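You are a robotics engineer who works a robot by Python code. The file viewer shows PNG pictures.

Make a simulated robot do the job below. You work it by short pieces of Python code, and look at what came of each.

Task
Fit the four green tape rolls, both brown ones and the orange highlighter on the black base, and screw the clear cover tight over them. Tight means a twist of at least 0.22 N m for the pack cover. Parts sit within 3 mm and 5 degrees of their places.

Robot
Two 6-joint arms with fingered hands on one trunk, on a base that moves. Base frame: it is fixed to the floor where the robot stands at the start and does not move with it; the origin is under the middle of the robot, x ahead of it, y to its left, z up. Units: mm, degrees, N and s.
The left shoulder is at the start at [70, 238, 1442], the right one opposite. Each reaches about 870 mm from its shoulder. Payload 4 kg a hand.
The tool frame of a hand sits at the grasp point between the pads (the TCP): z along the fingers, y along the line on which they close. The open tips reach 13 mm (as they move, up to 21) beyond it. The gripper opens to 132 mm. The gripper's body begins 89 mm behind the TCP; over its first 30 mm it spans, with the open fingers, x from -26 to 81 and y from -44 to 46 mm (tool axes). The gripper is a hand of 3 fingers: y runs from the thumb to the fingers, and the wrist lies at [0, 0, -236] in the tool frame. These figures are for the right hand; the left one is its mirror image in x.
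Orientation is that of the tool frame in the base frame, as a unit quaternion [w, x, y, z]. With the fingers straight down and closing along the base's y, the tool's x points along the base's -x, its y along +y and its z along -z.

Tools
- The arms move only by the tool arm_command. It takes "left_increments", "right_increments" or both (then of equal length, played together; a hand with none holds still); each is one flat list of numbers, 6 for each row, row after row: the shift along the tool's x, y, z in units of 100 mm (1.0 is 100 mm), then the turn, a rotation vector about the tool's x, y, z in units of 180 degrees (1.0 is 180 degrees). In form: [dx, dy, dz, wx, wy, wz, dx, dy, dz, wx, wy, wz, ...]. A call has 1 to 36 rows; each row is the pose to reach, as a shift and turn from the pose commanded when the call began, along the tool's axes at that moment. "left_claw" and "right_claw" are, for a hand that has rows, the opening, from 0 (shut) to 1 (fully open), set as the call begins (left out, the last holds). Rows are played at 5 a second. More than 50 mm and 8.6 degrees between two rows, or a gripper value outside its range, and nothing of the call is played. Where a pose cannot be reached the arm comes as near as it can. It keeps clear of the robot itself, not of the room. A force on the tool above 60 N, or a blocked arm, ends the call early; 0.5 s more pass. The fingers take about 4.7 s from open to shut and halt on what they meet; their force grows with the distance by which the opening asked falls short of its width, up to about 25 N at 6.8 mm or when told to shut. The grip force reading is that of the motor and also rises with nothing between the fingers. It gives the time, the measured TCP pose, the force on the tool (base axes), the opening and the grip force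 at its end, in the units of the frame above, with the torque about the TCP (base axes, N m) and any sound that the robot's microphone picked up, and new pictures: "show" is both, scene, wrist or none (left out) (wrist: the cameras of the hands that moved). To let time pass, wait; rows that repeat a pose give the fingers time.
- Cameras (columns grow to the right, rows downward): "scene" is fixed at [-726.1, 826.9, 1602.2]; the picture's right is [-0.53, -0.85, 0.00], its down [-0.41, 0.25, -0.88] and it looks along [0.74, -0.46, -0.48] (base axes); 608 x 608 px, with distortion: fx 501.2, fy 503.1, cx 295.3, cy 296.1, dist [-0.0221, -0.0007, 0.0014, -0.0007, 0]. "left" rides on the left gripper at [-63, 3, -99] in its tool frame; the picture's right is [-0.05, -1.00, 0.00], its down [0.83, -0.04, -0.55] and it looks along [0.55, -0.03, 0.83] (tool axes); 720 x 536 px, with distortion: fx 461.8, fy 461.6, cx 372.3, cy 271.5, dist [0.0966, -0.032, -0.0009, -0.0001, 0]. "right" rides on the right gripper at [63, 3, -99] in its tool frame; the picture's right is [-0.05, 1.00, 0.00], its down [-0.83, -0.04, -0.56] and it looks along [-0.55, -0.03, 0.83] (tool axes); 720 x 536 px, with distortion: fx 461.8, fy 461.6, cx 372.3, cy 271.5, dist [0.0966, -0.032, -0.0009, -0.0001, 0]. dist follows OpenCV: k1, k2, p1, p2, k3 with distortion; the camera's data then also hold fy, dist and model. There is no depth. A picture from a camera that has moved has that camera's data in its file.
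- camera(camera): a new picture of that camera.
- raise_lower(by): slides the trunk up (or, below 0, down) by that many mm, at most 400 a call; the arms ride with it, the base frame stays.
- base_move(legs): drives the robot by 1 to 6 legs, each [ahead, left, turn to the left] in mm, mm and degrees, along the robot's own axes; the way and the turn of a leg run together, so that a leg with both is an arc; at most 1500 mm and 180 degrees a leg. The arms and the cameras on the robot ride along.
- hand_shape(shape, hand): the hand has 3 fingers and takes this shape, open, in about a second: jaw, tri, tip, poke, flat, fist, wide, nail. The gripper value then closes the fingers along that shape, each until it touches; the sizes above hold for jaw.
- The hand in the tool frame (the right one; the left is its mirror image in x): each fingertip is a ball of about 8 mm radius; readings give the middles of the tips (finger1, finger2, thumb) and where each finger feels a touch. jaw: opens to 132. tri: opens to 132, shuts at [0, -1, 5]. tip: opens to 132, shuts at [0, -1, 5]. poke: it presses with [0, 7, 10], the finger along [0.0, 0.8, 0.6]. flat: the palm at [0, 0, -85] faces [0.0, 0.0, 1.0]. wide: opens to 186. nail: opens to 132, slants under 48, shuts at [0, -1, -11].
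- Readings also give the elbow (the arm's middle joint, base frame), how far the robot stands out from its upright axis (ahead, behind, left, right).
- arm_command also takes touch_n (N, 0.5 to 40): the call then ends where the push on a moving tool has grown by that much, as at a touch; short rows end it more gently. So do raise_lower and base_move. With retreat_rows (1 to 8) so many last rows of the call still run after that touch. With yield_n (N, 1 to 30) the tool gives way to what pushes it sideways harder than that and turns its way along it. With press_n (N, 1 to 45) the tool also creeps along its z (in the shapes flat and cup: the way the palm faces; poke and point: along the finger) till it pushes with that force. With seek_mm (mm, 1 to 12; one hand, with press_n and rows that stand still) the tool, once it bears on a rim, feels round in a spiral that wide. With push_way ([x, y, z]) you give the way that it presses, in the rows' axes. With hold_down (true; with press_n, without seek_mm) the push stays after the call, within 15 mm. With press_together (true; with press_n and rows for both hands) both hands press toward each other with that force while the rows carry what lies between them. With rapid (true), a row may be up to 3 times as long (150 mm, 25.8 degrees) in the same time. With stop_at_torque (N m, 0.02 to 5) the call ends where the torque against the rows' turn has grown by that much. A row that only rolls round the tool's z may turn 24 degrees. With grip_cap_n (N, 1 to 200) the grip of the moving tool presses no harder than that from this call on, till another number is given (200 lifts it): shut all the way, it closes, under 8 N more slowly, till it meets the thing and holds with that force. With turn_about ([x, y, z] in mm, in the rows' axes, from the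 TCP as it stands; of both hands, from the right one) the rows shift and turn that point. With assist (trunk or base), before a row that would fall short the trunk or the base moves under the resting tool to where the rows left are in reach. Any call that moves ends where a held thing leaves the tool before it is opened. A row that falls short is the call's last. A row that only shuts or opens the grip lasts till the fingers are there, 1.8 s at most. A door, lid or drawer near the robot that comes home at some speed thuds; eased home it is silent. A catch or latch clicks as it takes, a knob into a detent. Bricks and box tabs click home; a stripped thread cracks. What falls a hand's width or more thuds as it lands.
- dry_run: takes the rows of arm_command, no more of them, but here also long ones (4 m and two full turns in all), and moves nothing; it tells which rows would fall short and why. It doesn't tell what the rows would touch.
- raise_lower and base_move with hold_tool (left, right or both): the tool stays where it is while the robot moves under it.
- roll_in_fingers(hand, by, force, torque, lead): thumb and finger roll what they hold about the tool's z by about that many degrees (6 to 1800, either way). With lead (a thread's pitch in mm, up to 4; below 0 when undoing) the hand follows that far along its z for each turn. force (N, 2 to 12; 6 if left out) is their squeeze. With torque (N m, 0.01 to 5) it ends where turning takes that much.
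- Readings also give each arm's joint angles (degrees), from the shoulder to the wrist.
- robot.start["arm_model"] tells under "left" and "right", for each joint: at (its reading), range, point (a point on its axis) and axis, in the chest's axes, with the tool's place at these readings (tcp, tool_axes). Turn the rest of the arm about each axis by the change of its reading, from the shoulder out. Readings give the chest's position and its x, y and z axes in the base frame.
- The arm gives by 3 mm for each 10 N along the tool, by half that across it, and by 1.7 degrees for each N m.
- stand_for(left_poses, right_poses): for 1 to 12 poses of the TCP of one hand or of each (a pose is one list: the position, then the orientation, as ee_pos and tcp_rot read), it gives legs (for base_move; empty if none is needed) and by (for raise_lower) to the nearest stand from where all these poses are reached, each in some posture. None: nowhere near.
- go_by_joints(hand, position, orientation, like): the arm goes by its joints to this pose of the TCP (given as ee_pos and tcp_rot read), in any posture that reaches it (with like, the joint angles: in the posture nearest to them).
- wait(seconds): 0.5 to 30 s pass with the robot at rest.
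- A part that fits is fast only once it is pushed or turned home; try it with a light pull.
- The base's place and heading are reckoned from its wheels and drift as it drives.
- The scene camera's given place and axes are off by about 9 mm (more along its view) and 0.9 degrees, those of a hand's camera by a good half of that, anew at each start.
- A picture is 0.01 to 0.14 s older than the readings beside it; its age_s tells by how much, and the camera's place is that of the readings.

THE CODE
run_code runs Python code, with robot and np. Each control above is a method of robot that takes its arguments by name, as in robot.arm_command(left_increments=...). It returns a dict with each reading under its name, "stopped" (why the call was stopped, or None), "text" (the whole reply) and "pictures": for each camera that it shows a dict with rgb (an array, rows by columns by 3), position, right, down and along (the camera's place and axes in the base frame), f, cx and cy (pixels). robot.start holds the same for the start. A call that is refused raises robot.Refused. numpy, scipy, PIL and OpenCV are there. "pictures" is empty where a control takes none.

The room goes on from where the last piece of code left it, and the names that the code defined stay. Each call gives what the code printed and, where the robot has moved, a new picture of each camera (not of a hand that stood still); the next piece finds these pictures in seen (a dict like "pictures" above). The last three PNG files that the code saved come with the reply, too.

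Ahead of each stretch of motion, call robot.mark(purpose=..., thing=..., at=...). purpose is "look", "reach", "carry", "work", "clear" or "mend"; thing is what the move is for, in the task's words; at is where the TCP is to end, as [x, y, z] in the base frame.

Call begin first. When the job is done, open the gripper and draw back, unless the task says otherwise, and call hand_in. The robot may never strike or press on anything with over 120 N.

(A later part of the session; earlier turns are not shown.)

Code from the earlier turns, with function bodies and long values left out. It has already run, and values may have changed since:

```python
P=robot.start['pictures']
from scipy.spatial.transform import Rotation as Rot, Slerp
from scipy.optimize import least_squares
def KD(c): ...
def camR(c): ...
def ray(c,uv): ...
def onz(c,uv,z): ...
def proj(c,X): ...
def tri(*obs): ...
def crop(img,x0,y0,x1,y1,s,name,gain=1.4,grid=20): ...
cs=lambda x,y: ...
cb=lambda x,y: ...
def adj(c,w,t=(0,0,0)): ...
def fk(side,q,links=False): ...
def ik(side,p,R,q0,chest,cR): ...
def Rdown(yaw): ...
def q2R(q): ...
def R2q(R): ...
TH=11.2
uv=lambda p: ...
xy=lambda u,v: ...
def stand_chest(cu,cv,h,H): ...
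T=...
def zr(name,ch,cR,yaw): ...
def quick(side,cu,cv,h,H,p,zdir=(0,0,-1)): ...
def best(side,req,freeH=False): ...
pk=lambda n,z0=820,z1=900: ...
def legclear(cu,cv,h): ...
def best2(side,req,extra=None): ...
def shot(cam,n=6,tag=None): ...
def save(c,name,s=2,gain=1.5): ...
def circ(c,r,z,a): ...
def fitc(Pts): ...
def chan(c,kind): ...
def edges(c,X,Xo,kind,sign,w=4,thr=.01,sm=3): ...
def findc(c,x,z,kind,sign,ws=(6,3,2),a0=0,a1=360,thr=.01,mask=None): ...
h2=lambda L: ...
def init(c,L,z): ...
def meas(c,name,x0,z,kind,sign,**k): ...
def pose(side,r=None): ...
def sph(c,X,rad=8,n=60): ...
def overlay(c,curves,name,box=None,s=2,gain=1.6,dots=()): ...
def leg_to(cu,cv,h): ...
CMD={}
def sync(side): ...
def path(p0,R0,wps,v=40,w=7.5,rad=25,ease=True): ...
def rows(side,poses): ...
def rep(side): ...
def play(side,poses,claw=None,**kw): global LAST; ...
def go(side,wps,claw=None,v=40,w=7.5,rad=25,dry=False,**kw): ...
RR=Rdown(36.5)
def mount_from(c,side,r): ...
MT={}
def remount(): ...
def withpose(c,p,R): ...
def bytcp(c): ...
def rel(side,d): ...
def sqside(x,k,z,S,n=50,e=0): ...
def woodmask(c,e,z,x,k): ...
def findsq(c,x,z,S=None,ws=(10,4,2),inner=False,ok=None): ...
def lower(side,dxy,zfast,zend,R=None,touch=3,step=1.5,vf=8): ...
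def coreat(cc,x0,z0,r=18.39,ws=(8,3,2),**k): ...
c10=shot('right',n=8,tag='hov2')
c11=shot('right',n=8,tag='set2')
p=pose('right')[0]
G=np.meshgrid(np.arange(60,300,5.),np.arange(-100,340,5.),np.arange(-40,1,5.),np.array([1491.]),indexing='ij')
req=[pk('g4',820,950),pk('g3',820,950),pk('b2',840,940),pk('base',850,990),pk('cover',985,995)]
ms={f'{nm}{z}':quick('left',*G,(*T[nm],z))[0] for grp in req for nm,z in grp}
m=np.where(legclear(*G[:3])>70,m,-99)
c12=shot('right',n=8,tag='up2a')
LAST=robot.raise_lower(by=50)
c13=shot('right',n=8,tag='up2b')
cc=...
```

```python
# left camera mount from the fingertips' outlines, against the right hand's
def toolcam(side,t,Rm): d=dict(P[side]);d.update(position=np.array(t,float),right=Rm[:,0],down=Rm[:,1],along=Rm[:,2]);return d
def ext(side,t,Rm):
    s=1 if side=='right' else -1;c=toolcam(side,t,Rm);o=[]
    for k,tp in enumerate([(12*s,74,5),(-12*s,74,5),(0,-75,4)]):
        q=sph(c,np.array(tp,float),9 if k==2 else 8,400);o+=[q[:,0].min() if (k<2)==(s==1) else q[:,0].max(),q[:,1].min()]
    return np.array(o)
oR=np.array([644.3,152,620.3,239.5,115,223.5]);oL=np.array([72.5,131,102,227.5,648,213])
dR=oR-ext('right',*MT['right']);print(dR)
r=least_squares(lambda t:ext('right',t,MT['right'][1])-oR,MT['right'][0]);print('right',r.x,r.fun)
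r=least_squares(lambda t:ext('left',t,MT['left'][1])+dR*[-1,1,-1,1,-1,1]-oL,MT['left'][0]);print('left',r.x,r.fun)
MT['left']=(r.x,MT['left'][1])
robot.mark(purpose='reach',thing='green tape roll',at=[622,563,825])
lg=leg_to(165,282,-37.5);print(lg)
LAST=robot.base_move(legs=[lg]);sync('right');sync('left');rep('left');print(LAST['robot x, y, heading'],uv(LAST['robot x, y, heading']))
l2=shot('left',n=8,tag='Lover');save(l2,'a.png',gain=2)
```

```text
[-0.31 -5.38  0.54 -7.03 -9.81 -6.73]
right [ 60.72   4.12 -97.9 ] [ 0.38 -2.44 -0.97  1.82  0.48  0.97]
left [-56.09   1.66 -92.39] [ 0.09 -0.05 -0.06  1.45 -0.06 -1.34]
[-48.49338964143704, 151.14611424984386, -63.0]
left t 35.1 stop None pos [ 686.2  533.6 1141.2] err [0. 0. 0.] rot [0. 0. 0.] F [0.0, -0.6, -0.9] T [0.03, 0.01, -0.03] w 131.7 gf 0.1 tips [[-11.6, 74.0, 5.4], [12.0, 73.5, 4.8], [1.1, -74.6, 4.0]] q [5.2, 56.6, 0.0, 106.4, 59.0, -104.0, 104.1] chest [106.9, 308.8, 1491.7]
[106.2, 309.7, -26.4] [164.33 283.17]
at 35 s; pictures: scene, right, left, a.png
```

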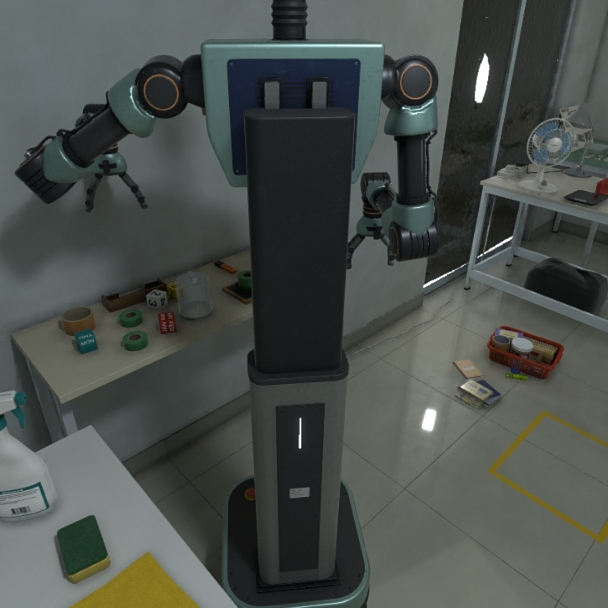

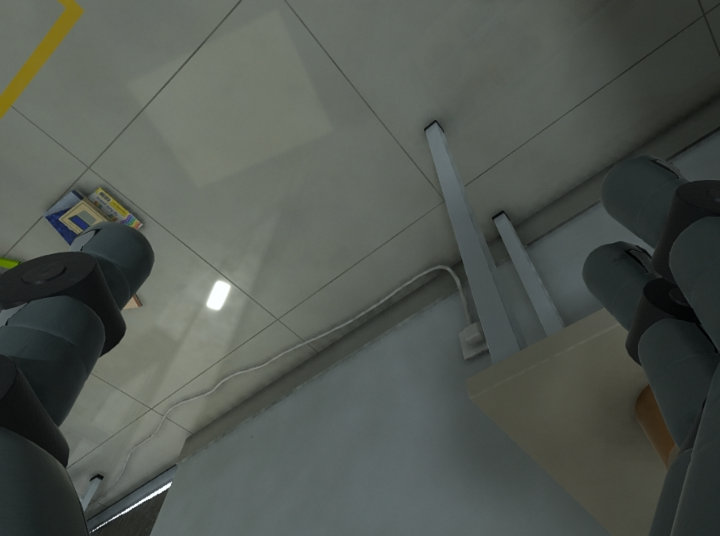

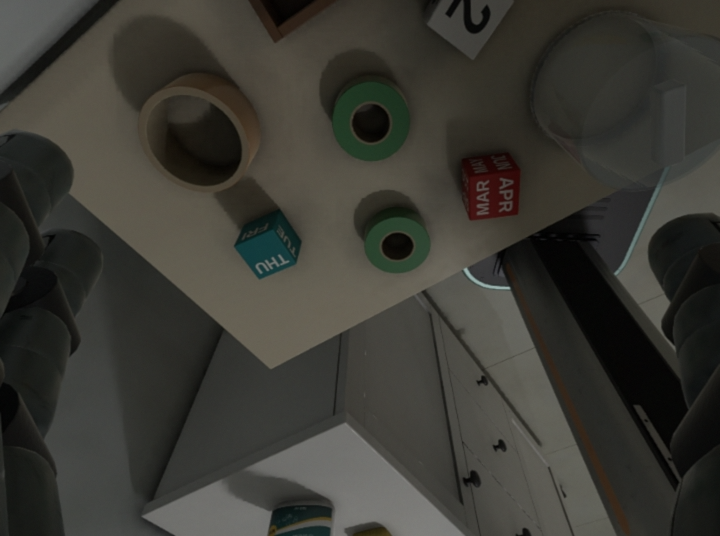

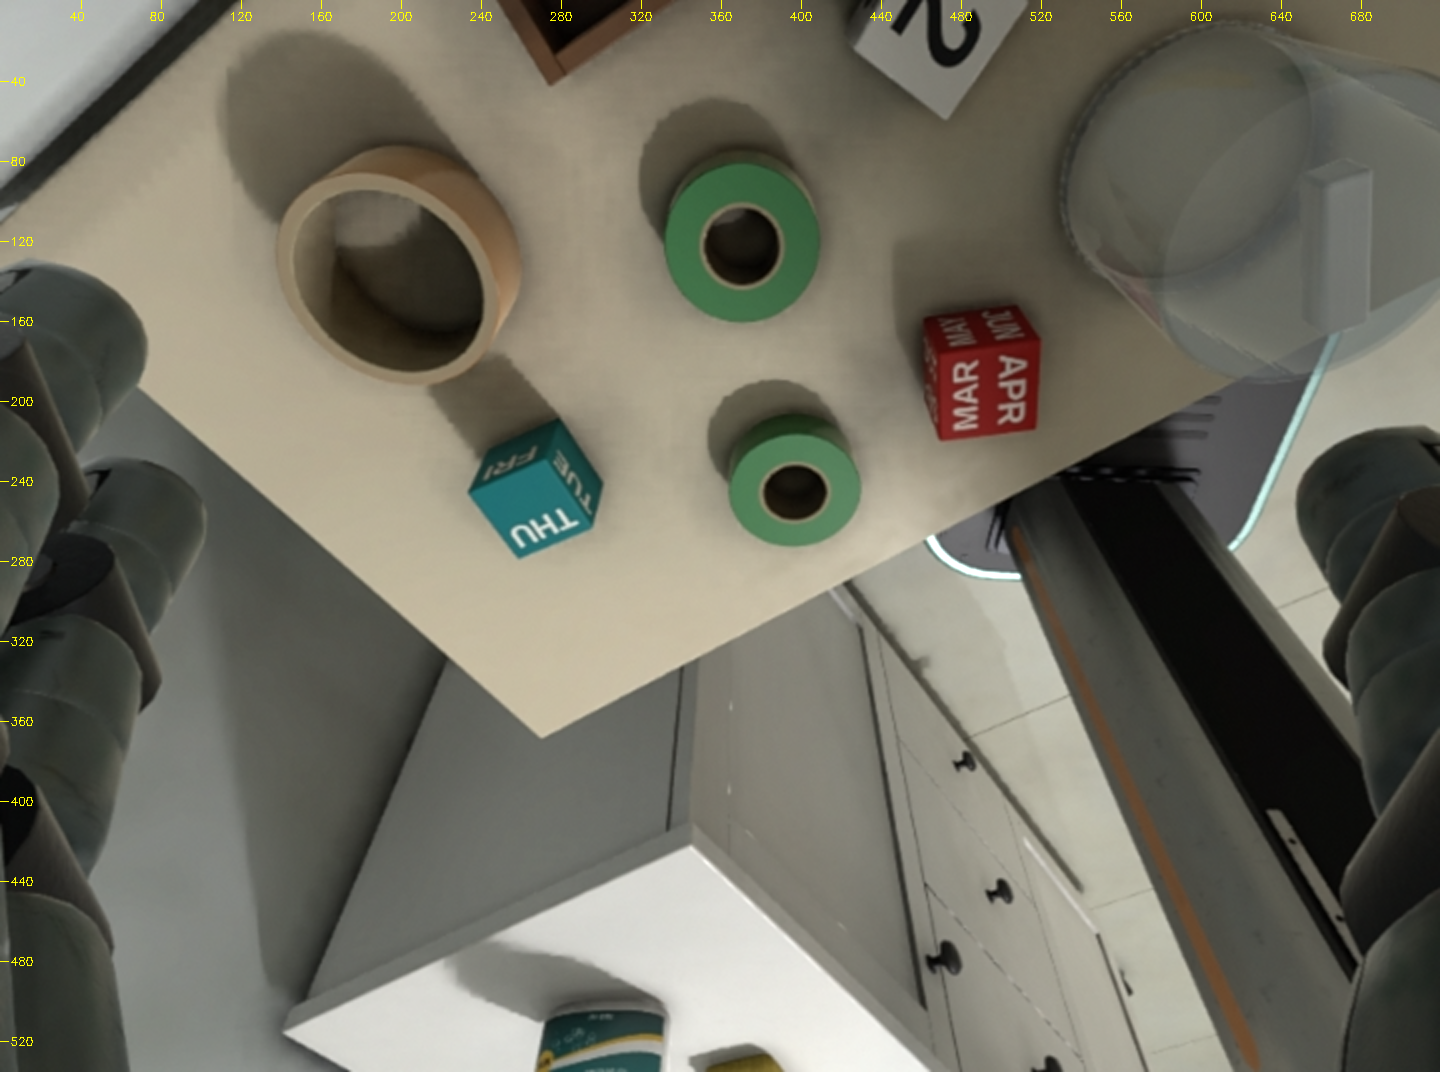

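```python
cc=bytcp(l2)
g3=meas(cc,'g3c',init(cc,[(700,246),(742,203),(784,246),(742,289)],827.5),827.5,'green',1,ws=(3,2))
g4=meas(cc,'g4c',init(cc,[(759,492),(795,462),(830,492),(795,522)],827.5),827.5,'green',1,ws=(3,2))
meas(cc,'g3o',(*g3[:2],33.5),827.5,'green',-1,ws=(3,2),a0=50,a1=260)
b2=meas(cc,'b2i',init(cc,[(294,260),(368,189),(484,300),(415,371)],852),852,'R',1,ws=(3,2))
print('cover bottom',init(cc,[(1059,195),(1075,250),(1100,100),(1170,35),(1230,21)],806))
for z in (925,930,935): print('cover top',z,init(cc,[(1160,310),(1185,355),(1270,382),(1360,355),(1439,290),(1180,210)],z))
for z in (935,940,945): print('rib',z,onz(cc,h2([(1323,184),(1372,172),(1371,321),(1324,332)]),z)[:,:2].tolist())
crop(l2['rgb'],510,0,720,210,6,'a.png',2.6)
RL=Rdown(-26.4)
t3=np.r_[g3[:2],870]+RL@[0,2.5,0]
go('left',[(t3,RL)],dry=True)
go('left',[(t3,RL)],claw=92/132,v=35)
l3=shot('left',tag='pre_g3');g=coreat(bytcp(l3),g3,827.5,ws=(16,5,2))
```

```text
g3c 827.5 [629.93 557.71  18.66] (120, 0.04)
g4c 827.5 [506.31 581.11  18.57] (120, 0.05)
g3o 827.5 [630.38 557.53  33.32] (112, 0.07)
b2i 852 [676.94 694.86  37.32] (118, 0.1)
cover bottom [579.38 373.04  52.15]
cover top 925 [581.82 378.55  46.52]
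cover top 930 [584.35 380.68  45.77]
cover top 935 [586.88 382.82  45.03]
rib 935 [[605.3211497204179, 378.951792140064], [603.078746119068, 365.9942456219627], [554.3920589800665, 367.8079428793071], [556.4245776147116, 381.3947921636683]]
rib 940 [[607.5370589818258, 381.15957699985563], [605.3322169141684, 368.41907674399755], [557.4610594319402, 370.2023935423564], [559.4595322252699, 383.56165538578387]]
rib 945 [[609.7529682432335, 383.3673618596472], [607.5856877092688, 370.84390786603245], [560.5300598838137, 372.59684420540566], [562.4944868358283, 385.7285186078995]]
9 every row is in reach
left fingertips at the last pose, as now bent (base frame): [[674.0, 621.0, 867.0], [652.0, 632.0, 867.0], [596.0, 493.0, 868.0]]
left t 38.2 stop None pos [631.8 560.1 872.6] err [0.76 0.15 2.6 ] rot [0.   0.   0.05] F [0.5, 0.0, -0.3] T [0.02, 0.01, 0.03] w 91.8 gf 0.0 tips [[-11.7, 52.5, 6.2], [11.4, 52.9, 6.1], [-0.2, -54.9, 4.8]] q [-7.0, 32.2, 0.0, 79.9, 33.2, -74.3, 83.9] chest [106.9, 309.2, 1491.7]
  > left joints allow a turn about the tool's z of: [250.0, -80.0]
core [629.39 558.57] z 826.0 (120, 0.02)
at 38 s; pictures: scene, left, a.png
```

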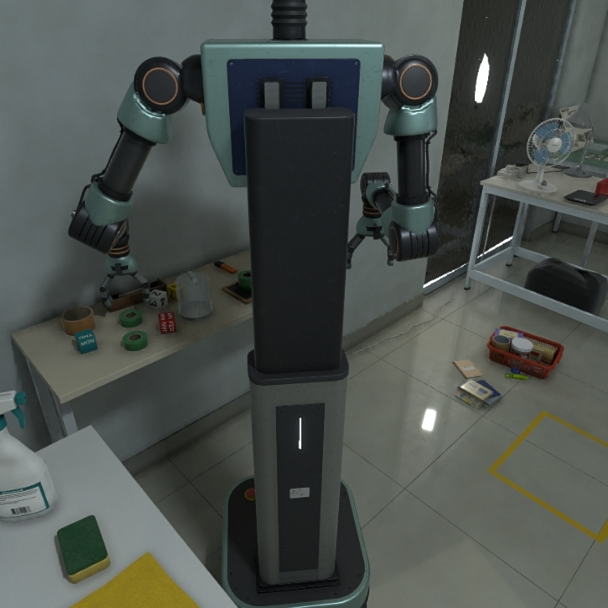

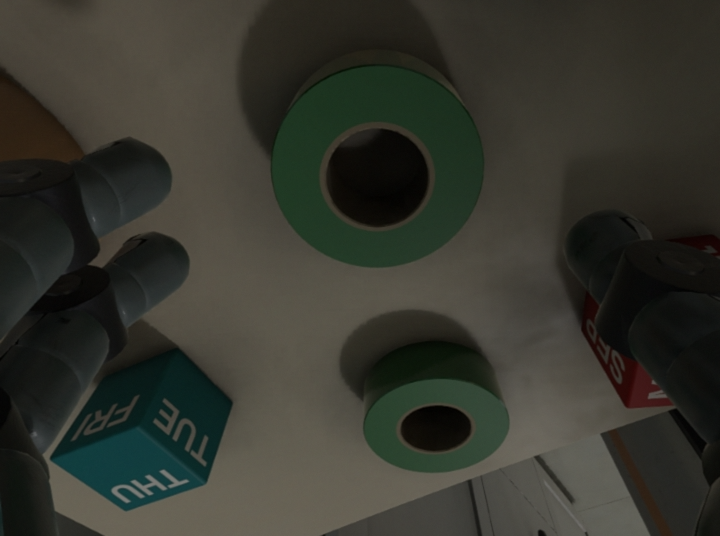

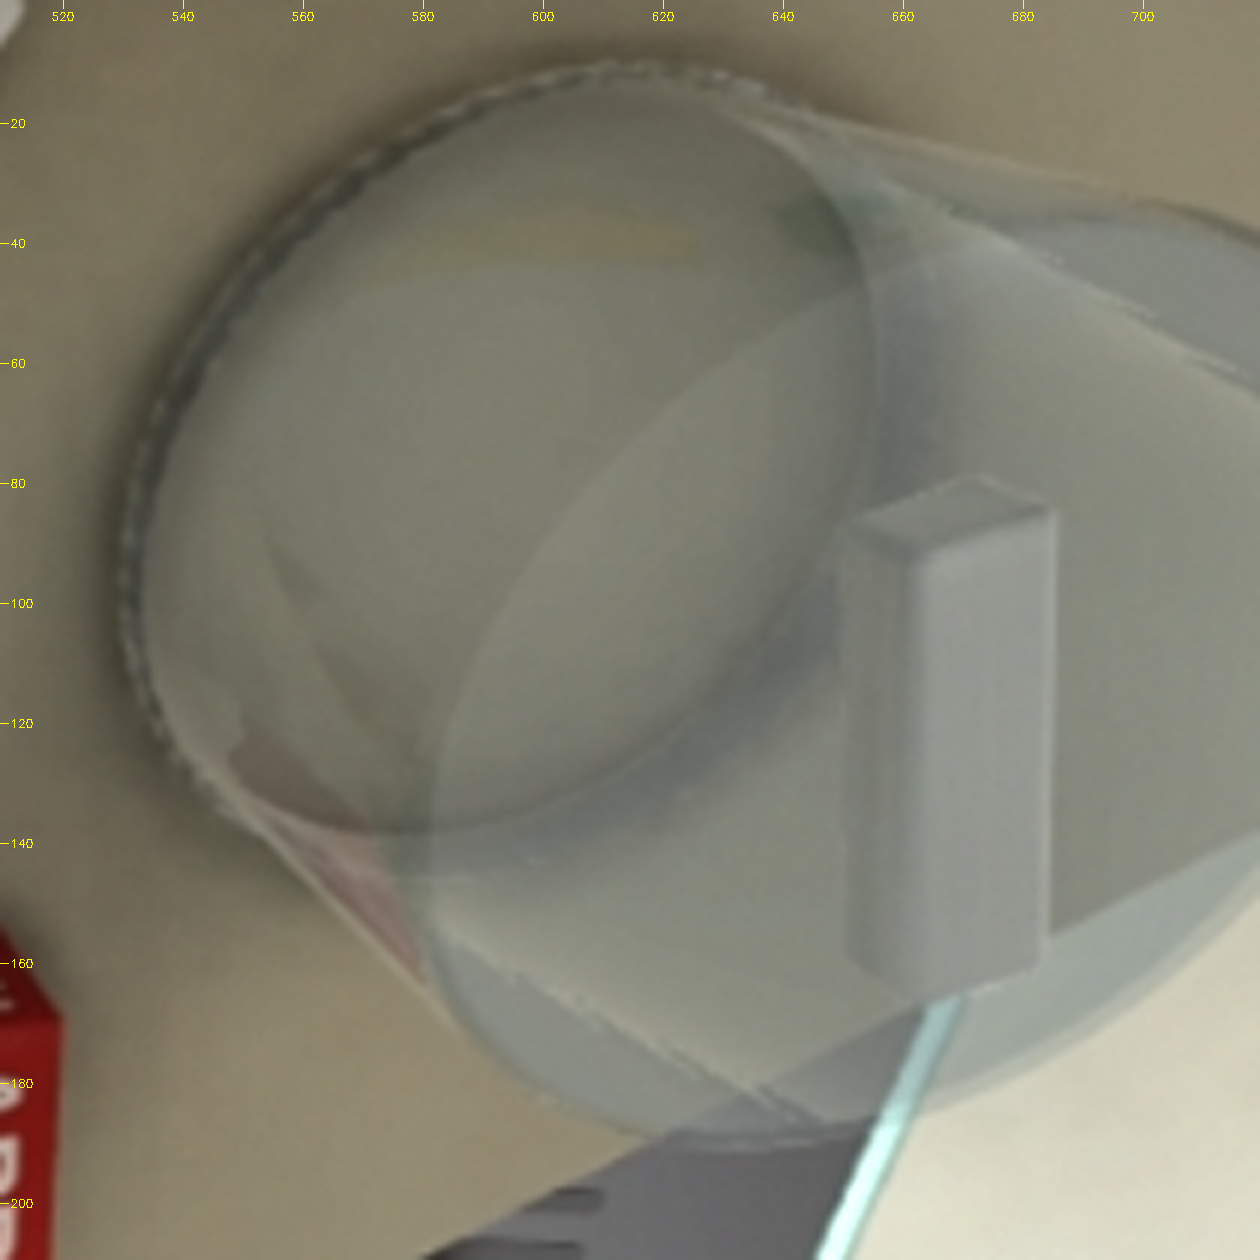

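```python
g4=coreat(bytcp(l3),g4,826,ws=(8,4,2))
go('left',[(rel('left',(-1.2,.7,-49)),RL)],v=20)
play('left',[CMD['left']],claw=0,grip_cap_n=12)
assert 55<LAST['left_grip_width']<66
l4=shot('left',tag='grip_g3');coreat(bytcp(l4),g,826,ws=(10,4,2))
robot.mark(purpose='carry',thing='green tape roll',at=[615,168,885])
p=CMD['left'][0]
wps=[((p[0],p[1],900),RL),((625,490,975),RL),((617,270,975),RL),((615,168,950),RL),((615,168,908),RL)]
go('left',wps,v=36,rad=30,dry=True)
```

```text
core [505.26 582.04] z 825.4 (120, 0.04)
left t 39.5 stop None pos [628.6 561.2 823.8] err [-1.24  0.55  2.8 ] rot [0.   0.   0.05] F [0.3, 0.9, 0.3] T [-0.02, 0.0, 0.0] w 91.8 gf 0.0 tips [[-11.7, 52.5, 6.2], [11.4, 52.9, 6.1], [-0.2, -54.9, 4.8]] q [-2.9, 27.5, 0.0, 67.6, 30.0, -67.3, 78.5] chest [106.9, 309.1, 1491.7]
  > left joints allow a turn about the tool's z of: [250.0, -90.0]
left t 41.7 stop None pos [629.2 563.1 822.7] err [-0.64  2.45  1.7 ] rot [0.   0.   0.05] F [0.1, 0.0, 0.3] T [0.01, -0.01, -0.02] w 60.6 gf 12.6 tips [[-11.6, 34.7, 5.3], [11.9, 35.9, 4.7], [0.4, -41.9, 3.9]] q [-2.9, 27.6, 0.0, 67.5, 30.0, -67.3, 78.5] chest [106.9, 309.1, 1491.7]
  > left_mean force: [-0.07, -0.06, 0.05]
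  > left_touch: [[-10.2, 30.3, 5.2], [9.5, 31.3, 4.5], [1.1, -36.0, 4.2]]
  > right_mean force: [0.27, 0.15, 0.07]
  > left joints allow a turn about the tool's z of: [250.0, -90.0]
core [628.04 560.21] z 824.7 (120, 0.04)
18 left hand would fall short: row 14, 15, 16, 17, 18 (row 14: the arm would meet the robot's body; short by 33.0 mm and 0.0 degrees; no clear posture reaches the last pose from here; it does with the base 0.0 mm ahead and -100.0 to the left; it does with the tool turned by [-13.0, 7.0, 0.0] degrees about the base axes; with assist the robot looks for a place from which the rows are in reach)
left fingertips at the last pose, as now bent (base frame): [[639.0, 195.0, 905.0], [618.0, 206.0, 905.0], [594.0, 131.0, 906.0]]
at 42 s; pictures: scene, left
```

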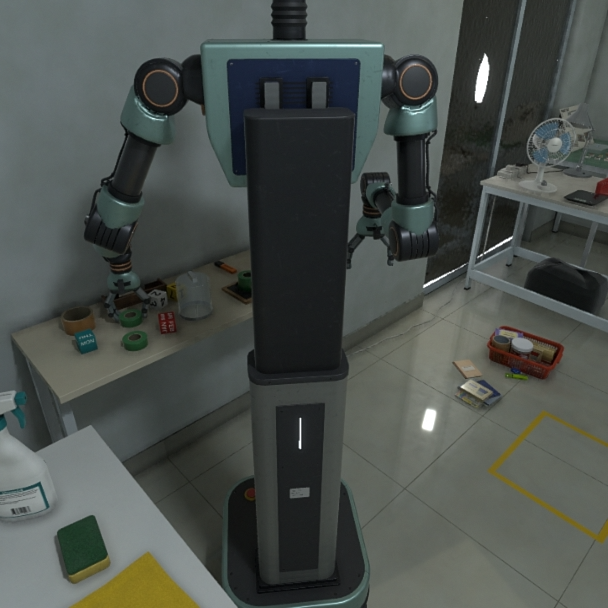

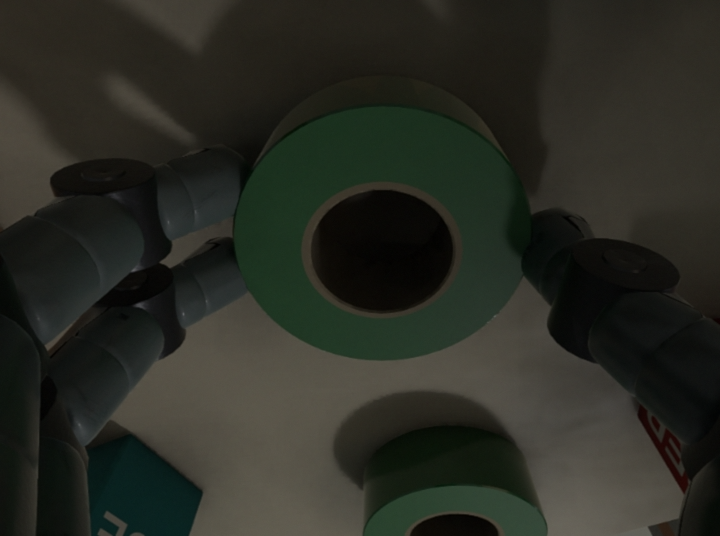

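```python
def virt(side,st,plist):
    # poses for a stand st=(cu,cv,h), mapped onto the present stand for a dry run
    x,y,th=LAST['robot x, y, heading'];Rz=Rot.from_euler('z',th-(st[2]+TH),degrees=True).as_matrix()
    return [(Rz@(np.array(p,float)-np.r_[xy(st[0],st[1]),0])+[x,y,0],Rz@R) for p,R in plist]
def dry(side,plist): return robot.dry_run(**{side+'_increments':rows(side,plist)})['text'].split('\n')[0]
cur=(164.3,283.2,-37.6)
x,y,th=LAST['robot x, y, heading'];Rb=Rot.from_euler('z',th,degrees=True).as_matrix()
for a in (400,460,520):
  for z in (850,900,975):
    lo,hi=40,238
    for i in range(6):
        m=(lo+hi)/2;pp=Rb@[a,m,z]+[x,y,0]
        if 'every row' in dry('left',[(Rb@[a,260,z]+[x,y,0],RL),(pp,RL)]): hi=m
        else: lo=m
    pp=Rb@[a,hi,z]+[x,y,0];print(a,z,round(hi),np.array(quick('left',*cur,1491,(*uv(pp),z))))
```

```text
400 850 167 [13.04 -0.66 -9.96 79.52 79.02]
400 900 179 [13.29 -2.62 -9.71 91.08 88.44]
400 975 195 [ 12.87  -2.62  -9.15 104.94 102.13]
460 850 161 [13.81 11.16 -9.19 65.38 76.86]
460 900 170 [13.67  8.63 -9.33 78.05 86.84]
460 975 182 [ 13.63   8.15  -9.37  92.42 100.53]
520 850 117 [  5.73  27.54 -11.91  40.46  68.89]
520 900 151 [13.18 21.4  -9.82 60.4  82.19]
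520 975 170 [13.79 19.48 -9.21 77.18 96.81]
at 42 s; pictures: scene
```

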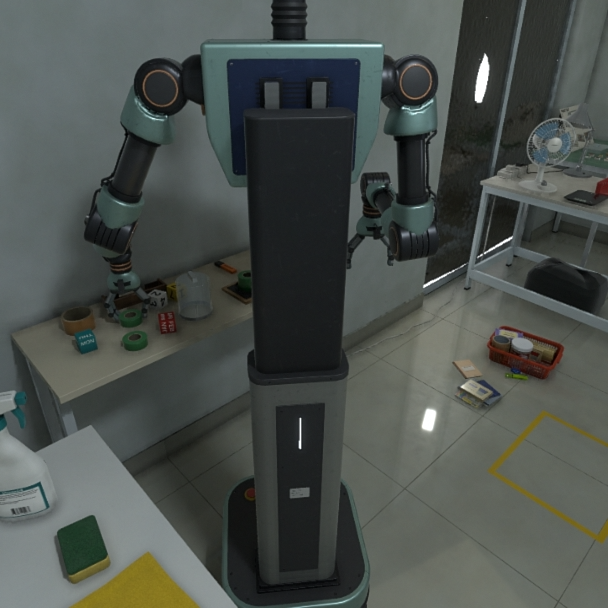

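```python
def marg(side,cu,cv,h,H,p,zdir=(0,0,-1)):
    m,j1,j2,e,j6=quick(side,cu,cv,h,H,p,zdir);return np.minimum(m,(j2+8)*1.5)
T.update(g4=tuple(uv(g4)),b2=tuple(uv(b2)),base=tuple(uv([615,167])),cover=tuple(uv([580,374])))
print(T)
G=np.meshgrid(np.arange(60,320,5.),np.arange(-100,370,5.),np.arange(-70,-19,5.),np.array([1491.]),indexing='ij')
req=[pk('g4',822,900),pk('b2',842,920),pk('base',856,980),pk('cover',975,985)]
ms={f'{nm}{z}':marg('left',*G,(*T[nm],z)) for grp in req for nm,z in grp}
m=np.minimum.reduce(list(ms.values()));m=np.where(legclear(*G[:3])>70,m,-99)
for k in range(m.shape[2]):
    mm=m[:,:,k,0];i=np.unravel_index(mm.argmax(),mm.shape)+(k,0);print(round(m[i],1),[float(g[i]) for g in G],{a:round(float(b[i]),1) for a,b in ms.items()})
G=np.meshgrid(np.arange(60,320,5.),np.arange(-150,370,5.),np.arange(0,70,10.),np.array([1491.]),indexing='ij')
for req in ([pk('hl',818),pk('b1',842,965),pk('cover',905,1000),pk('base',905,1045)],[pk('hl',818),pk('b1',842,965),pk('base',900,970)]):
  ms={f'{nm}{z}':marg('right',*G,(*T[nm],z)) for grp in req for nm,z in grp}
  m=np.minimum.reduce(list(ms.values()));m=np.where(legclear(*G[:3])>70,m,-99)
  for k in range(m.shape[2]):
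    mm=m[:,:,k,0];i=np.unravel_index(mm.argmax(),mm.shape)+(k,0);print(round(m[i],1),[float(g[i]) for g in G],{a:round(float(b[i]),1) for a,b in ms.items()})
```

```text
{'g1': (816.5, -135), 'g2': (791, 125), 'g3': (723, 431), 'g4': (np.float64(608.6942228929496), np.float64(472.8201734691082)), 'b1': (624.5, -92), 'b2': (np.float64(799.0087009871404), np.float64(550.1427992763871)), 'base': (np.float64(635.7245571934882), np.float64(44.36538494303223)), 'cover': (np.float64(641.5976374588006), np.float64(254.2213043930139)), 'hl': (840, 15)}
6.4 [315.0, 200.0, -70.0, 1491.0] {'g4822': 18.1, 'g4900': 15.5, 'b2842': 11.1, 'b2920': 6.6, 'base856': 15.2, 'base980': 16.2, 'cover975': 8.2, 'cover985': 6.4}
5.0 [315.0, 175.0, -65.0, 1491.0] {'g4822': 16.9, 'g4900': 13.8, 'b2842': 10.1, 'b2920': 5.0, 'base856': 11.2, 'base980': 10.5, 'cover975': 7.3, 'cover985': 5.3}
3.5 [315.0, 150.0, -60.0, 1491.0] {'g4822': 15.6, 'g4900': 11.9, 'b2842': 9.2, 'b2920': 3.5, 'base856': 7.9, 'base980': 4.4, 'cover975': 6.1, 'cover985': 3.7}
3.8 [115.0, 345.0, -55.0, 1491.0] {'g4822': 11.7, 'g4900': 5.0, 'b2842': 3.9, 'b2920': 3.8, 'base856': 4.6, 'base980': 15.1, 'cover975': 14.6, 'cover985': 14.2}
4.8 [130.0, 325.0, -50.0, 1491.0] {'g4822': 12.5, 'g4900': 6.5, 'b2842': 5.7, 'b2920': 4.8, 'base856': 5.6, 'base980': 5.9, 'cover975': 17.0, 'cover985': 16.0}
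3.2 [160.0, 230.0, -45.0, 1491.0] {'g4822': 10.9, 'g4900': 3.2, 'b2842': 3.8, 'b2920': 3.9, 'base856': 6.0, 'base980': 3.7, 'cover975': 14.0, 'cover985': 13.5}
0.7 [195.0, 145.0, -40.0, 1491.0] {'g4822': 9.7, 'g4900': 0.8, 'b2842': 0.7, 'b2920': 3.6, 'base856': 5.1, 'base980': 1.7, 'cover975': 10.1, 'cover985': 9.2}
-1.6 [255.0, 55.0, -35.0, 1491.0] {'g4822': 9.0, 'g4900': -0.4, 'b2842': -1.6, 'b2920': 3.1, 'base856': 4.3, 'base980': -0.8, 'cover975': 2.7, 'cover985': -0.2}
-4.8 [265.0, 25.0, -30.0, 1491.0] {'g4822': 8.7, 'g4900': -0.7, 'b2842': -4.8, 'b2920': 4.3, 'base856': 2.2, 'base980': -4.6, 'cover975': 3.4, 'cover985': 0.9}
-9.5 [255.0, 15.0, -25.0, 1491.0] {'g4822': 8.9, 'g4900': 0.4, 'b2842': -8.8, 'b2920': 6.3, 'base856': -1.1, 'base980': -9.5, 'cover975': 7.5, 'cover985': 6.3}
-14.2 [245.0, 5.0, -20.0, 1491.0] {'g4822': 9.6, 'g4900': 2.7, 'b2842': -13.4, 'b2920': 1.5, 'base856': -4.5, 'base980': -14.2, 'cover975': 11.1, 'cover985': 10.3}
-26.7 [220.0, 365.0, 0.0, 1491.0] {'hl818': -25.7, 'hl900': -10.0, 'b1842': 16.2, 'b1965': 12.2, 'cover905': -17.1, 'cover1000': -26.7, 'base905': 20.6, 'base1045': 3.6}
-11.4 [245.0, 365.0, 10.0, 1491.0] {'hl818': -10.3, 'hl900': 6.6, 'b1842': 11.9, 'b1965': 2.8, 'cover905': -4.7, 'cover1000': -11.4, 'base905': 15.4, 'base1045': 7.3}
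-5.0 [225.0, 310.0, 20.0, 1491.0] {'hl818': -4.3, 'hl900': 13.1, 'b1842': 10.6, 'b1965': -5.0, 'cover905': -0.0, 'cover1000': -4.8, 'base905': 14.0, 'base1045': 1.2}
-5.0 [185.0, 205.0, 30.0, 1491.0] {'hl818': -3.9, 'hl900': 13.5, 'b1842': 11.5, 'b1965': -5.0, 'cover905': -0.5, 'cover1000': -4.8, 'base905': 16.0, 'base1045': 7.6}
-2.4 [170.0, 105.0, 40.0, 1491.0] {'hl818': -1.5, 'hl900': 14.8, 'b1842': 12.6, 'b1965': -2.4, 'cover905': 1.5, 'cover1000': -1.6, 'base905': 17.4, 'base1045': 10.8}
2.1 [175.0, 5.0, 50.0, 1491.0] {'hl818': 2.1, 'hl900': 14.1, 'b1842': 14.2, 'b1965': 2.7, 'cover905': 4.1, 'cover1000': 2.1, 'base905': 18.8, 'base1045': 10.6}
6.4 [200.0, -85.0, 60.0, 1491.0] {'hl818': 7.3, 'hl900': 13.2, 'b1842': 16.1, 'b1965': 6.9, 'cover905': 7.5, 'cover1000': 6.4, 'base905': 19.8, 'base1045': 7.0}
1.1 [315.0, 260.0, 0.0, 1491.0] {'hl818': 1.1, 'hl900': 13.2, 'b1842': 18.6, 'b1965': 14.3, 'base900': 4.8, 'base970': 2.4}
9.8 [315.0, 225.0, 10.0, 1491.0] {'hl818': 10.5, 'hl900': 22.4, 'b1842': 17.0, 'b1965': 10.2, 'base900': 10.4, 'base970': 9.8}
10.1 [280.0, 165.0, 20.0, 1491.0] {'hl818': 10.3, 'hl900': 20.9, 'b1842': 17.2, 'b1965': 10.1, 'base900': 11.0, 'base970': 10.6}
10.6 [260.0, 100.0, 30.0, 1491.0] {'hl818': 11.8, 'hl900': 19.4, 'b1842': 17.6, 'b1965': 10.6, 'base900': 11.3, 'base970': 11.1}
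11.7 [245.0, 30.0, 40.0, 1491.0] {'hl818': 12.3, 'hl900': 17.9, 'b1842': 18.2, 'b1965': 11.7, 'base900': 12.7, 'base970': 13.0}
13.2 [245.0, -45.0, 50.0, 1491.0] {'hl818': 13.8, 'hl900': 16.6, 'b1842': 19.2, 'b1965': 13.7, 'base900': 13.2, 'base970': 13.7}
12.8 [240.0, -105.0, 60.0, 1491.0] {'hl818': 13.8, 'hl900': 14.4, 'b1842': 18.8, 'b1965': 12.8, 'base900': 21.4, 'base970': 14.5}
at 42 s; pictures: none, as the robot has not moved
```

```python
st=(135,315,-50);Rn=Rdown(-38.8)
for nm,zs in (('base',(975,900,852)),('g4',(900,820)),('b2',(930,838))):
    print(nm,[round(float(marg('left',*st,1491,(*T[nm],z))),1) for z in zs],dry('left',virt('left',st,[((*xy(*T[nm]),z),Rn) for z in zs])))
ok=all('every row' in dry('left',virt('left',st,[((*xy(*T[nm]),z),Rn) for z in zs])) for nm,zs in (('base',(975,900,852)),('g4',(900,820)),('b2',(930,838))))
if ok:
    p=CMD['left'][0]
    go('left',[((p[0],p[1],900),RL),((625,480,980),RL)],v=36,rad=30)
    LAST=robot.base_move(legs=[leg_to(*st)]);sync('right');sync('left');rep('left');print(LAST['robot x, y, heading'],uv(LAST['robot x, y, heading']))
    l5=shot('left',n=8,tag='overcover');save(l5,'a.png',gain=2)
    RL=Rdown(LAST['robot x, y, heading'][2])
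    wps=[((616,240,978),RL),((615,168,955),RL),((615,168,910),RL)]
    go('left',wps,v=36,rad=30,dry=True)
```

```text
base [6.3, 7.2, 7.5] every row is in reach
g4 [5.9, 12.3] every row is in reach
b2 [3.5, 5.2] every row is in reach
left t 43.7 stop None pos [623.5 481.5 981.7] err [-1.5  1.5  1.7] rot [ 0.11 -0.03  0.05] F [0.0, 0.0, -0.5] T [-0.02, -0.02, -0.02] w 60.5 gf 11.5 tips [[-11.6, 34.7, 5.3], [11.9, 35.9, 4.7], [0.4, -41.9, 3.9]] q [-5.5, 30.5, 0.0, 103.0, 30.4, -95.7, 96.1] chest [106.9, 308.9, 1491.7]
  > left_touch: [[-10.3, 29.3, 5.4], [9.2, 30.8, 5.0], [-0.2, -36.4, 3.7]]
  > left joints allow a turn about the tool's z of: [260.0, -70.0]
left t 45.5 stop None pos [612.2 388.9 982.4] err [0. 0. 0.] rot [0. 0. 0.] F [-0.2, 0.1, -0.8] T [0.01, 0.01, 0.03] w 60.5 gf 12.2 tips [[-11.6, 34.7, 5.3], [11.9, 35.9, 4.7], [0.4, -41.9, 3.9]] q [-5.5, 30.6, 0.0, 103.0, 30.5, -95.7, 96.1] chest [70.2, 334.8, 1490.8]
  > left_touch: [[-10.8, 29.6, 4.7], [9.6, 30.9, 4.8], [0.5, -35.8, 4.1]]
[73.0, 333.5, -38.7] [136.39 312.97]
10 every row is in reach
left fingertips at the last pose, as now bent (base frame): [[647.0, 188.0, 905.0], [629.0, 204.0, 905.0], [590.0, 136.0, 906.0]]
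at 45 s; pictures: scene, right, left, a.png
```

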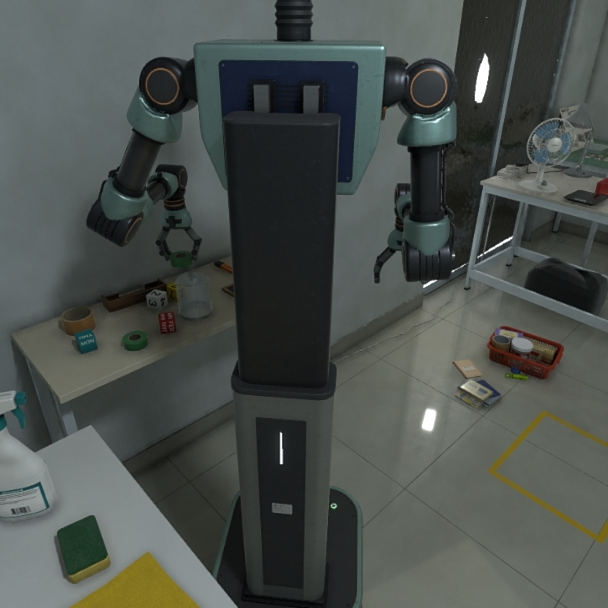

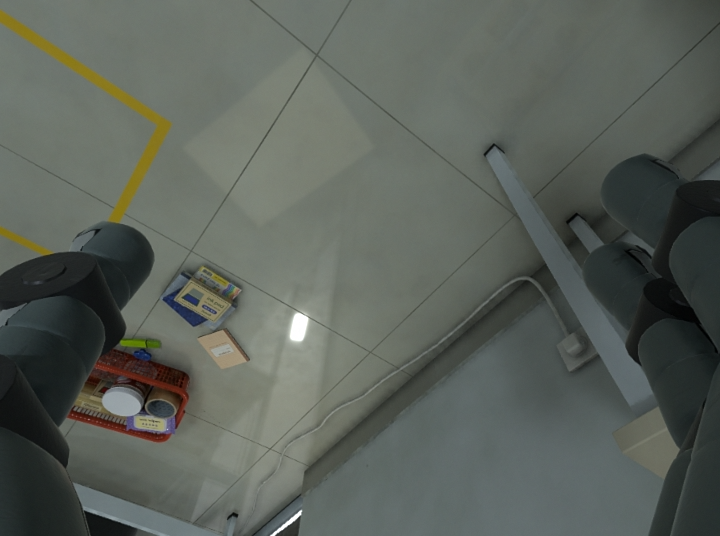

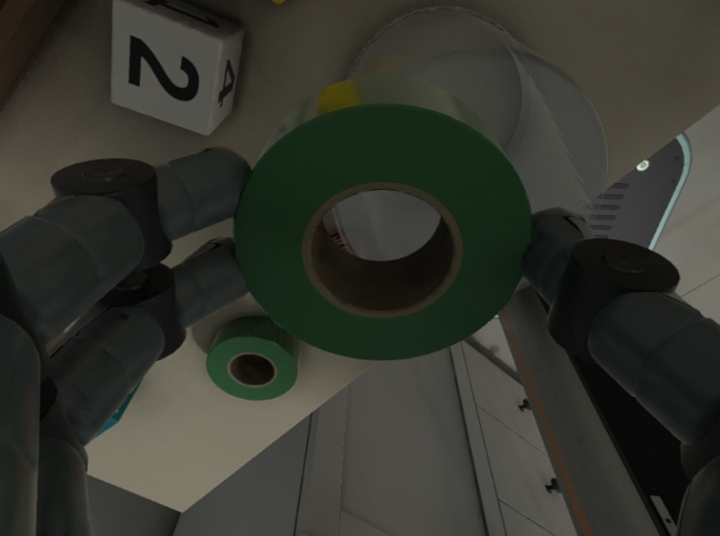

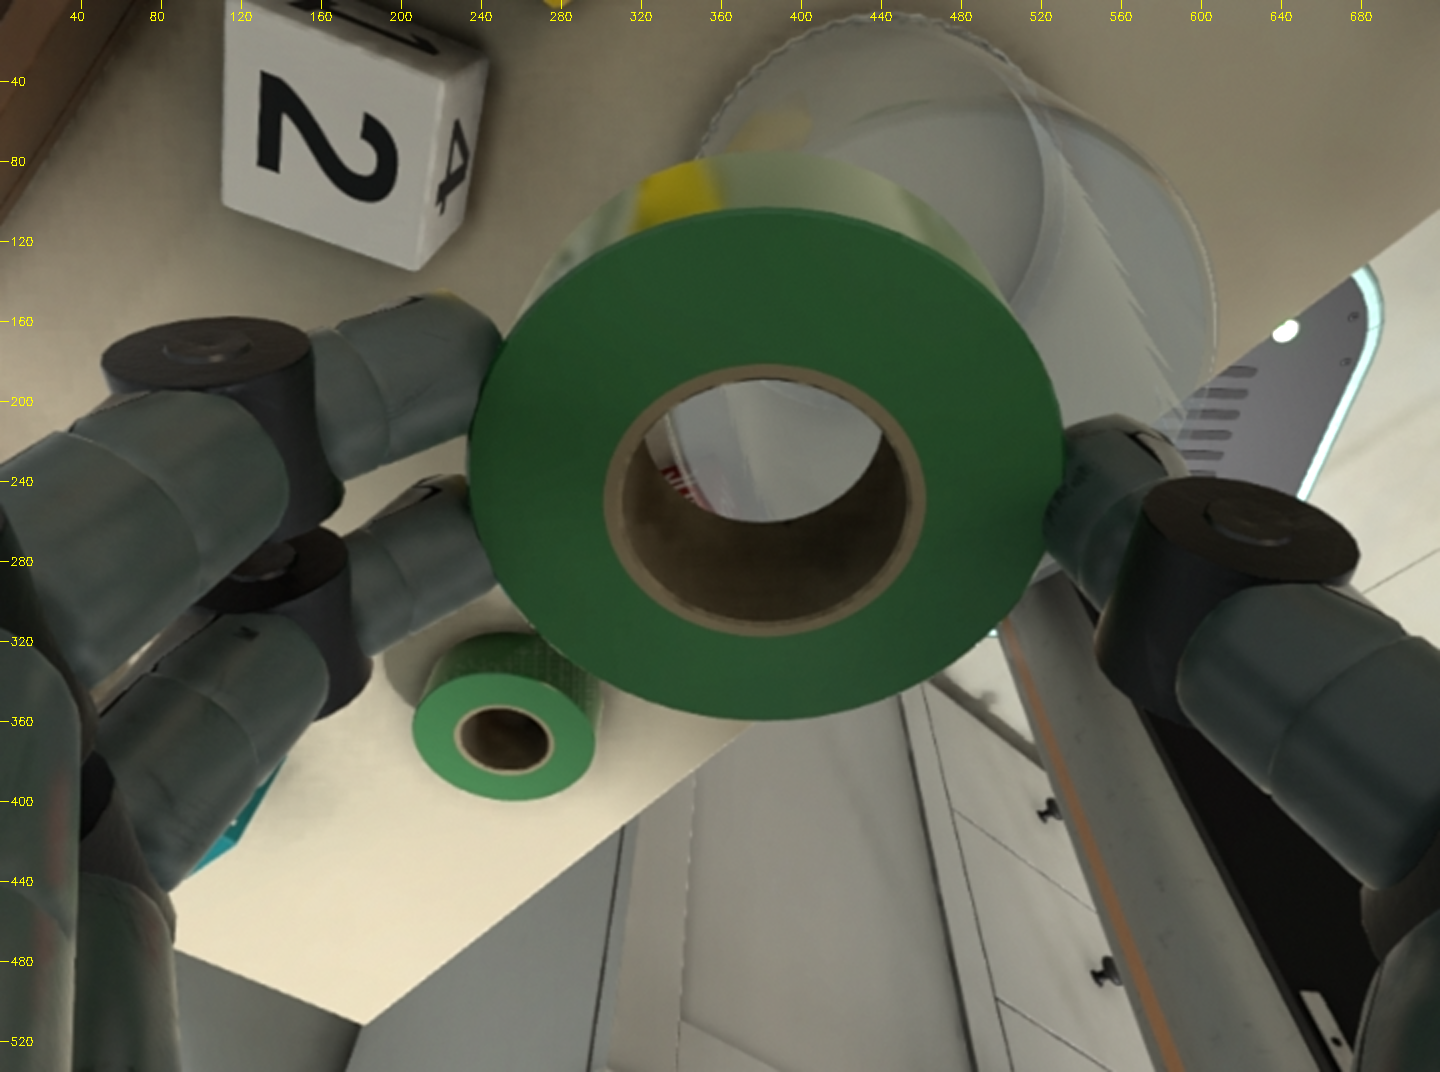

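```python
g4=coreat(bytcp(l5),np.r_[onz(bytcp(l5),(252,370),826)[:2]],826,ws=(5,3,2))
wps=[((616,240,978),RL),((615,168,955),RL),((615,168,899),RL)]
go('left',wps,v=34,rad=30)
l6=shot('left',n=10,tag='hov3');cc=bytcp(l6);p=pose('left')[0]
k=coreat(cc,p+RL@[0,-2.5,0],p[2]+2)
f,zf,_,_=findsq(cc,(613,166,11,135),808,S=135.0,ws=(25,10,4,2))
x=meas(cc,'neck',(*f[:2],48.4),zf+14.5,'L',-1,ws=(5,3,2),a0=-140,a1=60,thr=.005)
a=np.linspace(0,6.28,90)
overlay(cc,[proj(cc,circ(x,x[2],zf+14.5,a)),proj(cc,circ(k,18.39,k[2],a)),proj(cc,np.vstack([sqside(f,i,zf,135) for i in range(4)]))],'a.png',gain=3);
```

```text
core [506.79 575.42] z 828.4 (120, 0.04)
left t 48.0 stop None pos [615.7 167.  899.6] err [ 0.7 -1.   0.6] rot [-0.07  0.15  0.06] F [0.0, -0.6, -1.0] T [0.01, -0.01, 0.0] w 60.5 gf 11.6 tips [[-11.6, 34.7, 5.3], [11.9, 35.9, 4.7], [0.4, -41.9, 3.9]] q [22.7, -3.3, 0.0, 59.7, -3.0, -82.6, 91.7] chest [71.6, 334.6, 1490.9]
  > left_touch: [[-10.0, 29.3, 5.0], [9.9, 29.6, 4.7], [0.3, -35.8, 4.0]]
  > left joints allow a turn about the tool's z of: [260.0, -80.0]
core [613.93 164.29] z 901.8 (120, 0.05)
frame [610.56 165.3   10.59 135.  ] z 807.7 [21  5 15 23] 0.09
neck 822.1744033378172 [611.56 165.06  48.36] (86, 0.15)
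at 48 s; pictures: scene, left, a.png
```

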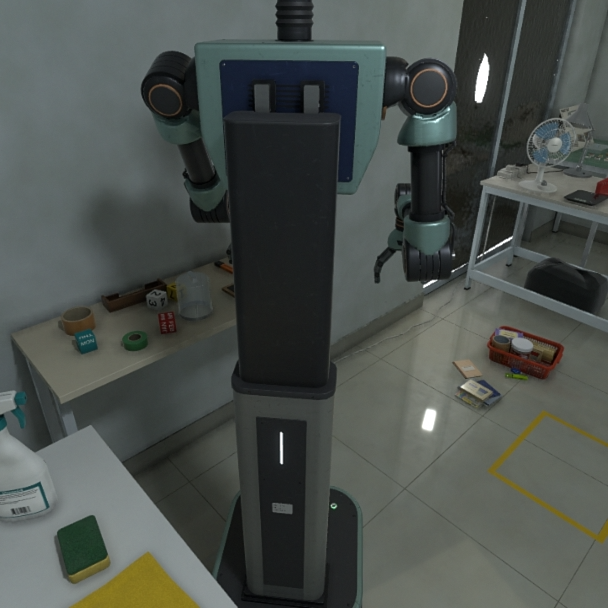

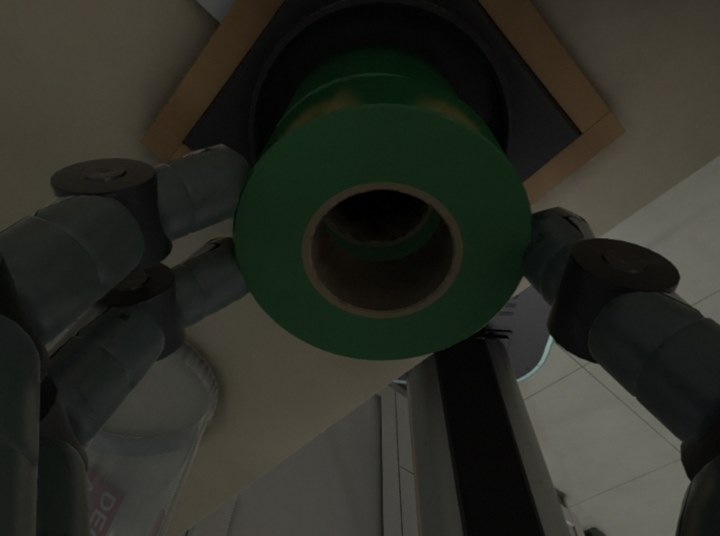

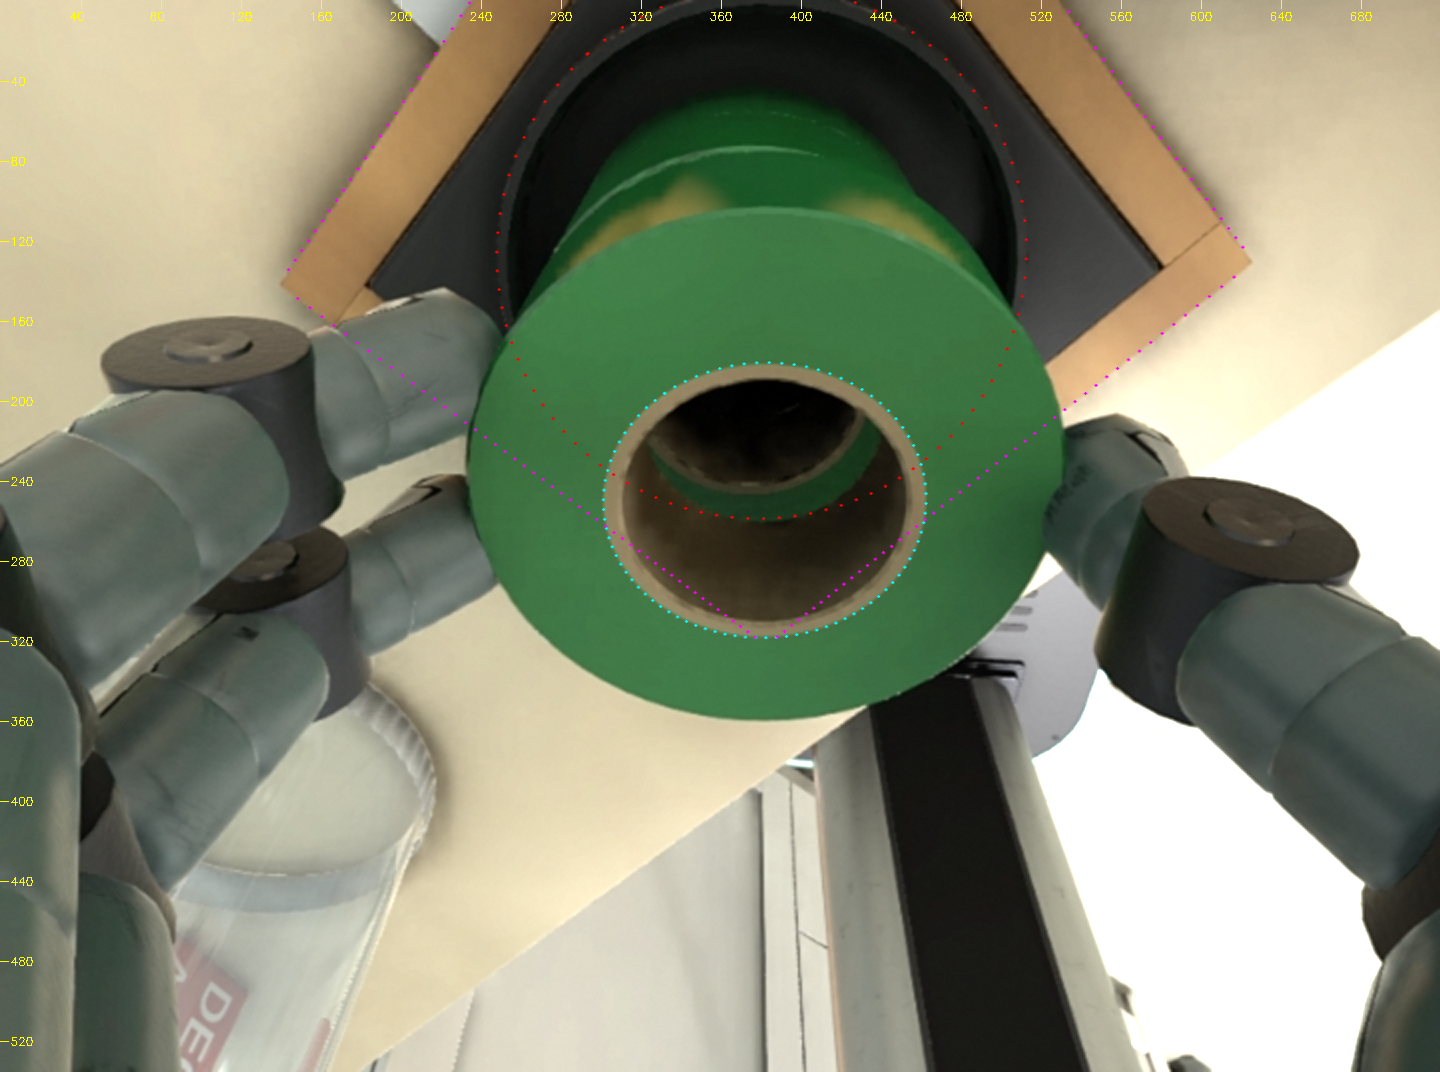

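```python
def fixr(c,x0,r,z,kind,sign,a0,a1,ws=(5,3,2),thr=.005,mask=None):
    a=np.radians(np.linspace(a0,a1,80));x=np.array(x0[:2],float)
    for w in ws:
        e=edges(c,circ(x,r,z,a),circ(x,r+1,z,a),kind,sign,w,thr)
        if mask is not None: e=e[mask(e)]
        X=onz(c,e,z)[:,:2];s=least_squares(lambda p:np.hypot(*(X-p).T)-r,x,loss='cauchy',f_scale=.2);x=s.x
    print('fix',r,z,x,len(e),round(float(np.median(np.abs(s.fun))),2));return x
for z in (862.5,863.5,864.5): fixr(cc,(611.3,166.2),18.39,z,'green',1,85,200)
```

```text
fix 18.39 862.5 [612.7  166.83] 80 0.04
fix 18.39 863.5 [613.2  166.48] 80 0.04
fix 18.39 864.5 [613.68 166.12] 80 0.03
at 48 s; pictures: none, as the robot has not moved
```

```python
SF=132.6
def check(side,tag,x0,dz=2,n=8,core=True):
    c=shot(side,n=n,tag=tag);cc=bytcp(c);p,R=pose(side)
    d=cc['position']-p;ac=np.degrees(np.arctan2(d[1],d[0]))
    k=coreat(cc,p+R@[0,-2.5,0],p[2]+dz) if core else None
    f,zf,_,_=findsq(cc,(x0[0],x0[1],10.8,SF),811,S=SF,ws=(14,6,3,2))
    x=meas(cc,'neck',(*f[:2],48.4),zf+11.5,'L',-1,ws=(4,3,2),a0=ac-100,a1=ac+100,thr=.005)
    return cc,k,f,zf,x
r=lower('left',np.array([-1.9,1.1]),889,880,vf=4)
cc,k,f,zf,x=check('left','set3',(611.5,165))
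```

```text
left t 50.4 stop stopped in row 9 (left hand): the force on the tool changed by as much as was asked; the commanded pose now lies on the row's line, as far along as the tool got pos [613.9 168.7 883.8] err [ 0.8 -0.4  3.8] rot [-0.07  0.15  0.06] F [-0.2, -0.9, 1.2] T [-0.01, 0.01, 0.0] w 60.4 gf 12.0 tips [[-11.6, 34.7, 5.3], [11.9, 35.9, 4.7], [0.4, -41.9, 3.9]] q [23.3, -3.2, 0.0, 55.9, -3.0, -79.4, 91.8] chest [71.6, 334.5, 1490.9]
  > left_touch: [[-10.3, 29.5, 5.1], [10.8, 29.4, 4.9], [0.4, -36.5, 4.0]]
  > left joints allow a turn about the tool's z of: [260.0, -80.0]
  > stopped in row 9 (left hand): the force on the tool changed by as much as was asked; the commanded pose now lies on the row's line, as far along as the tool got
core [612.15 165.87] z 886.4 (120, 0.03)
frame [610.63 165.97  10.47 132.6 ] z 810.4 [21  3 14 23] 0.09
neck 821.891225762304 [610.81 166.37  48.4 ] (77, 0.14)
at 50 s; pictures: scene, left
```

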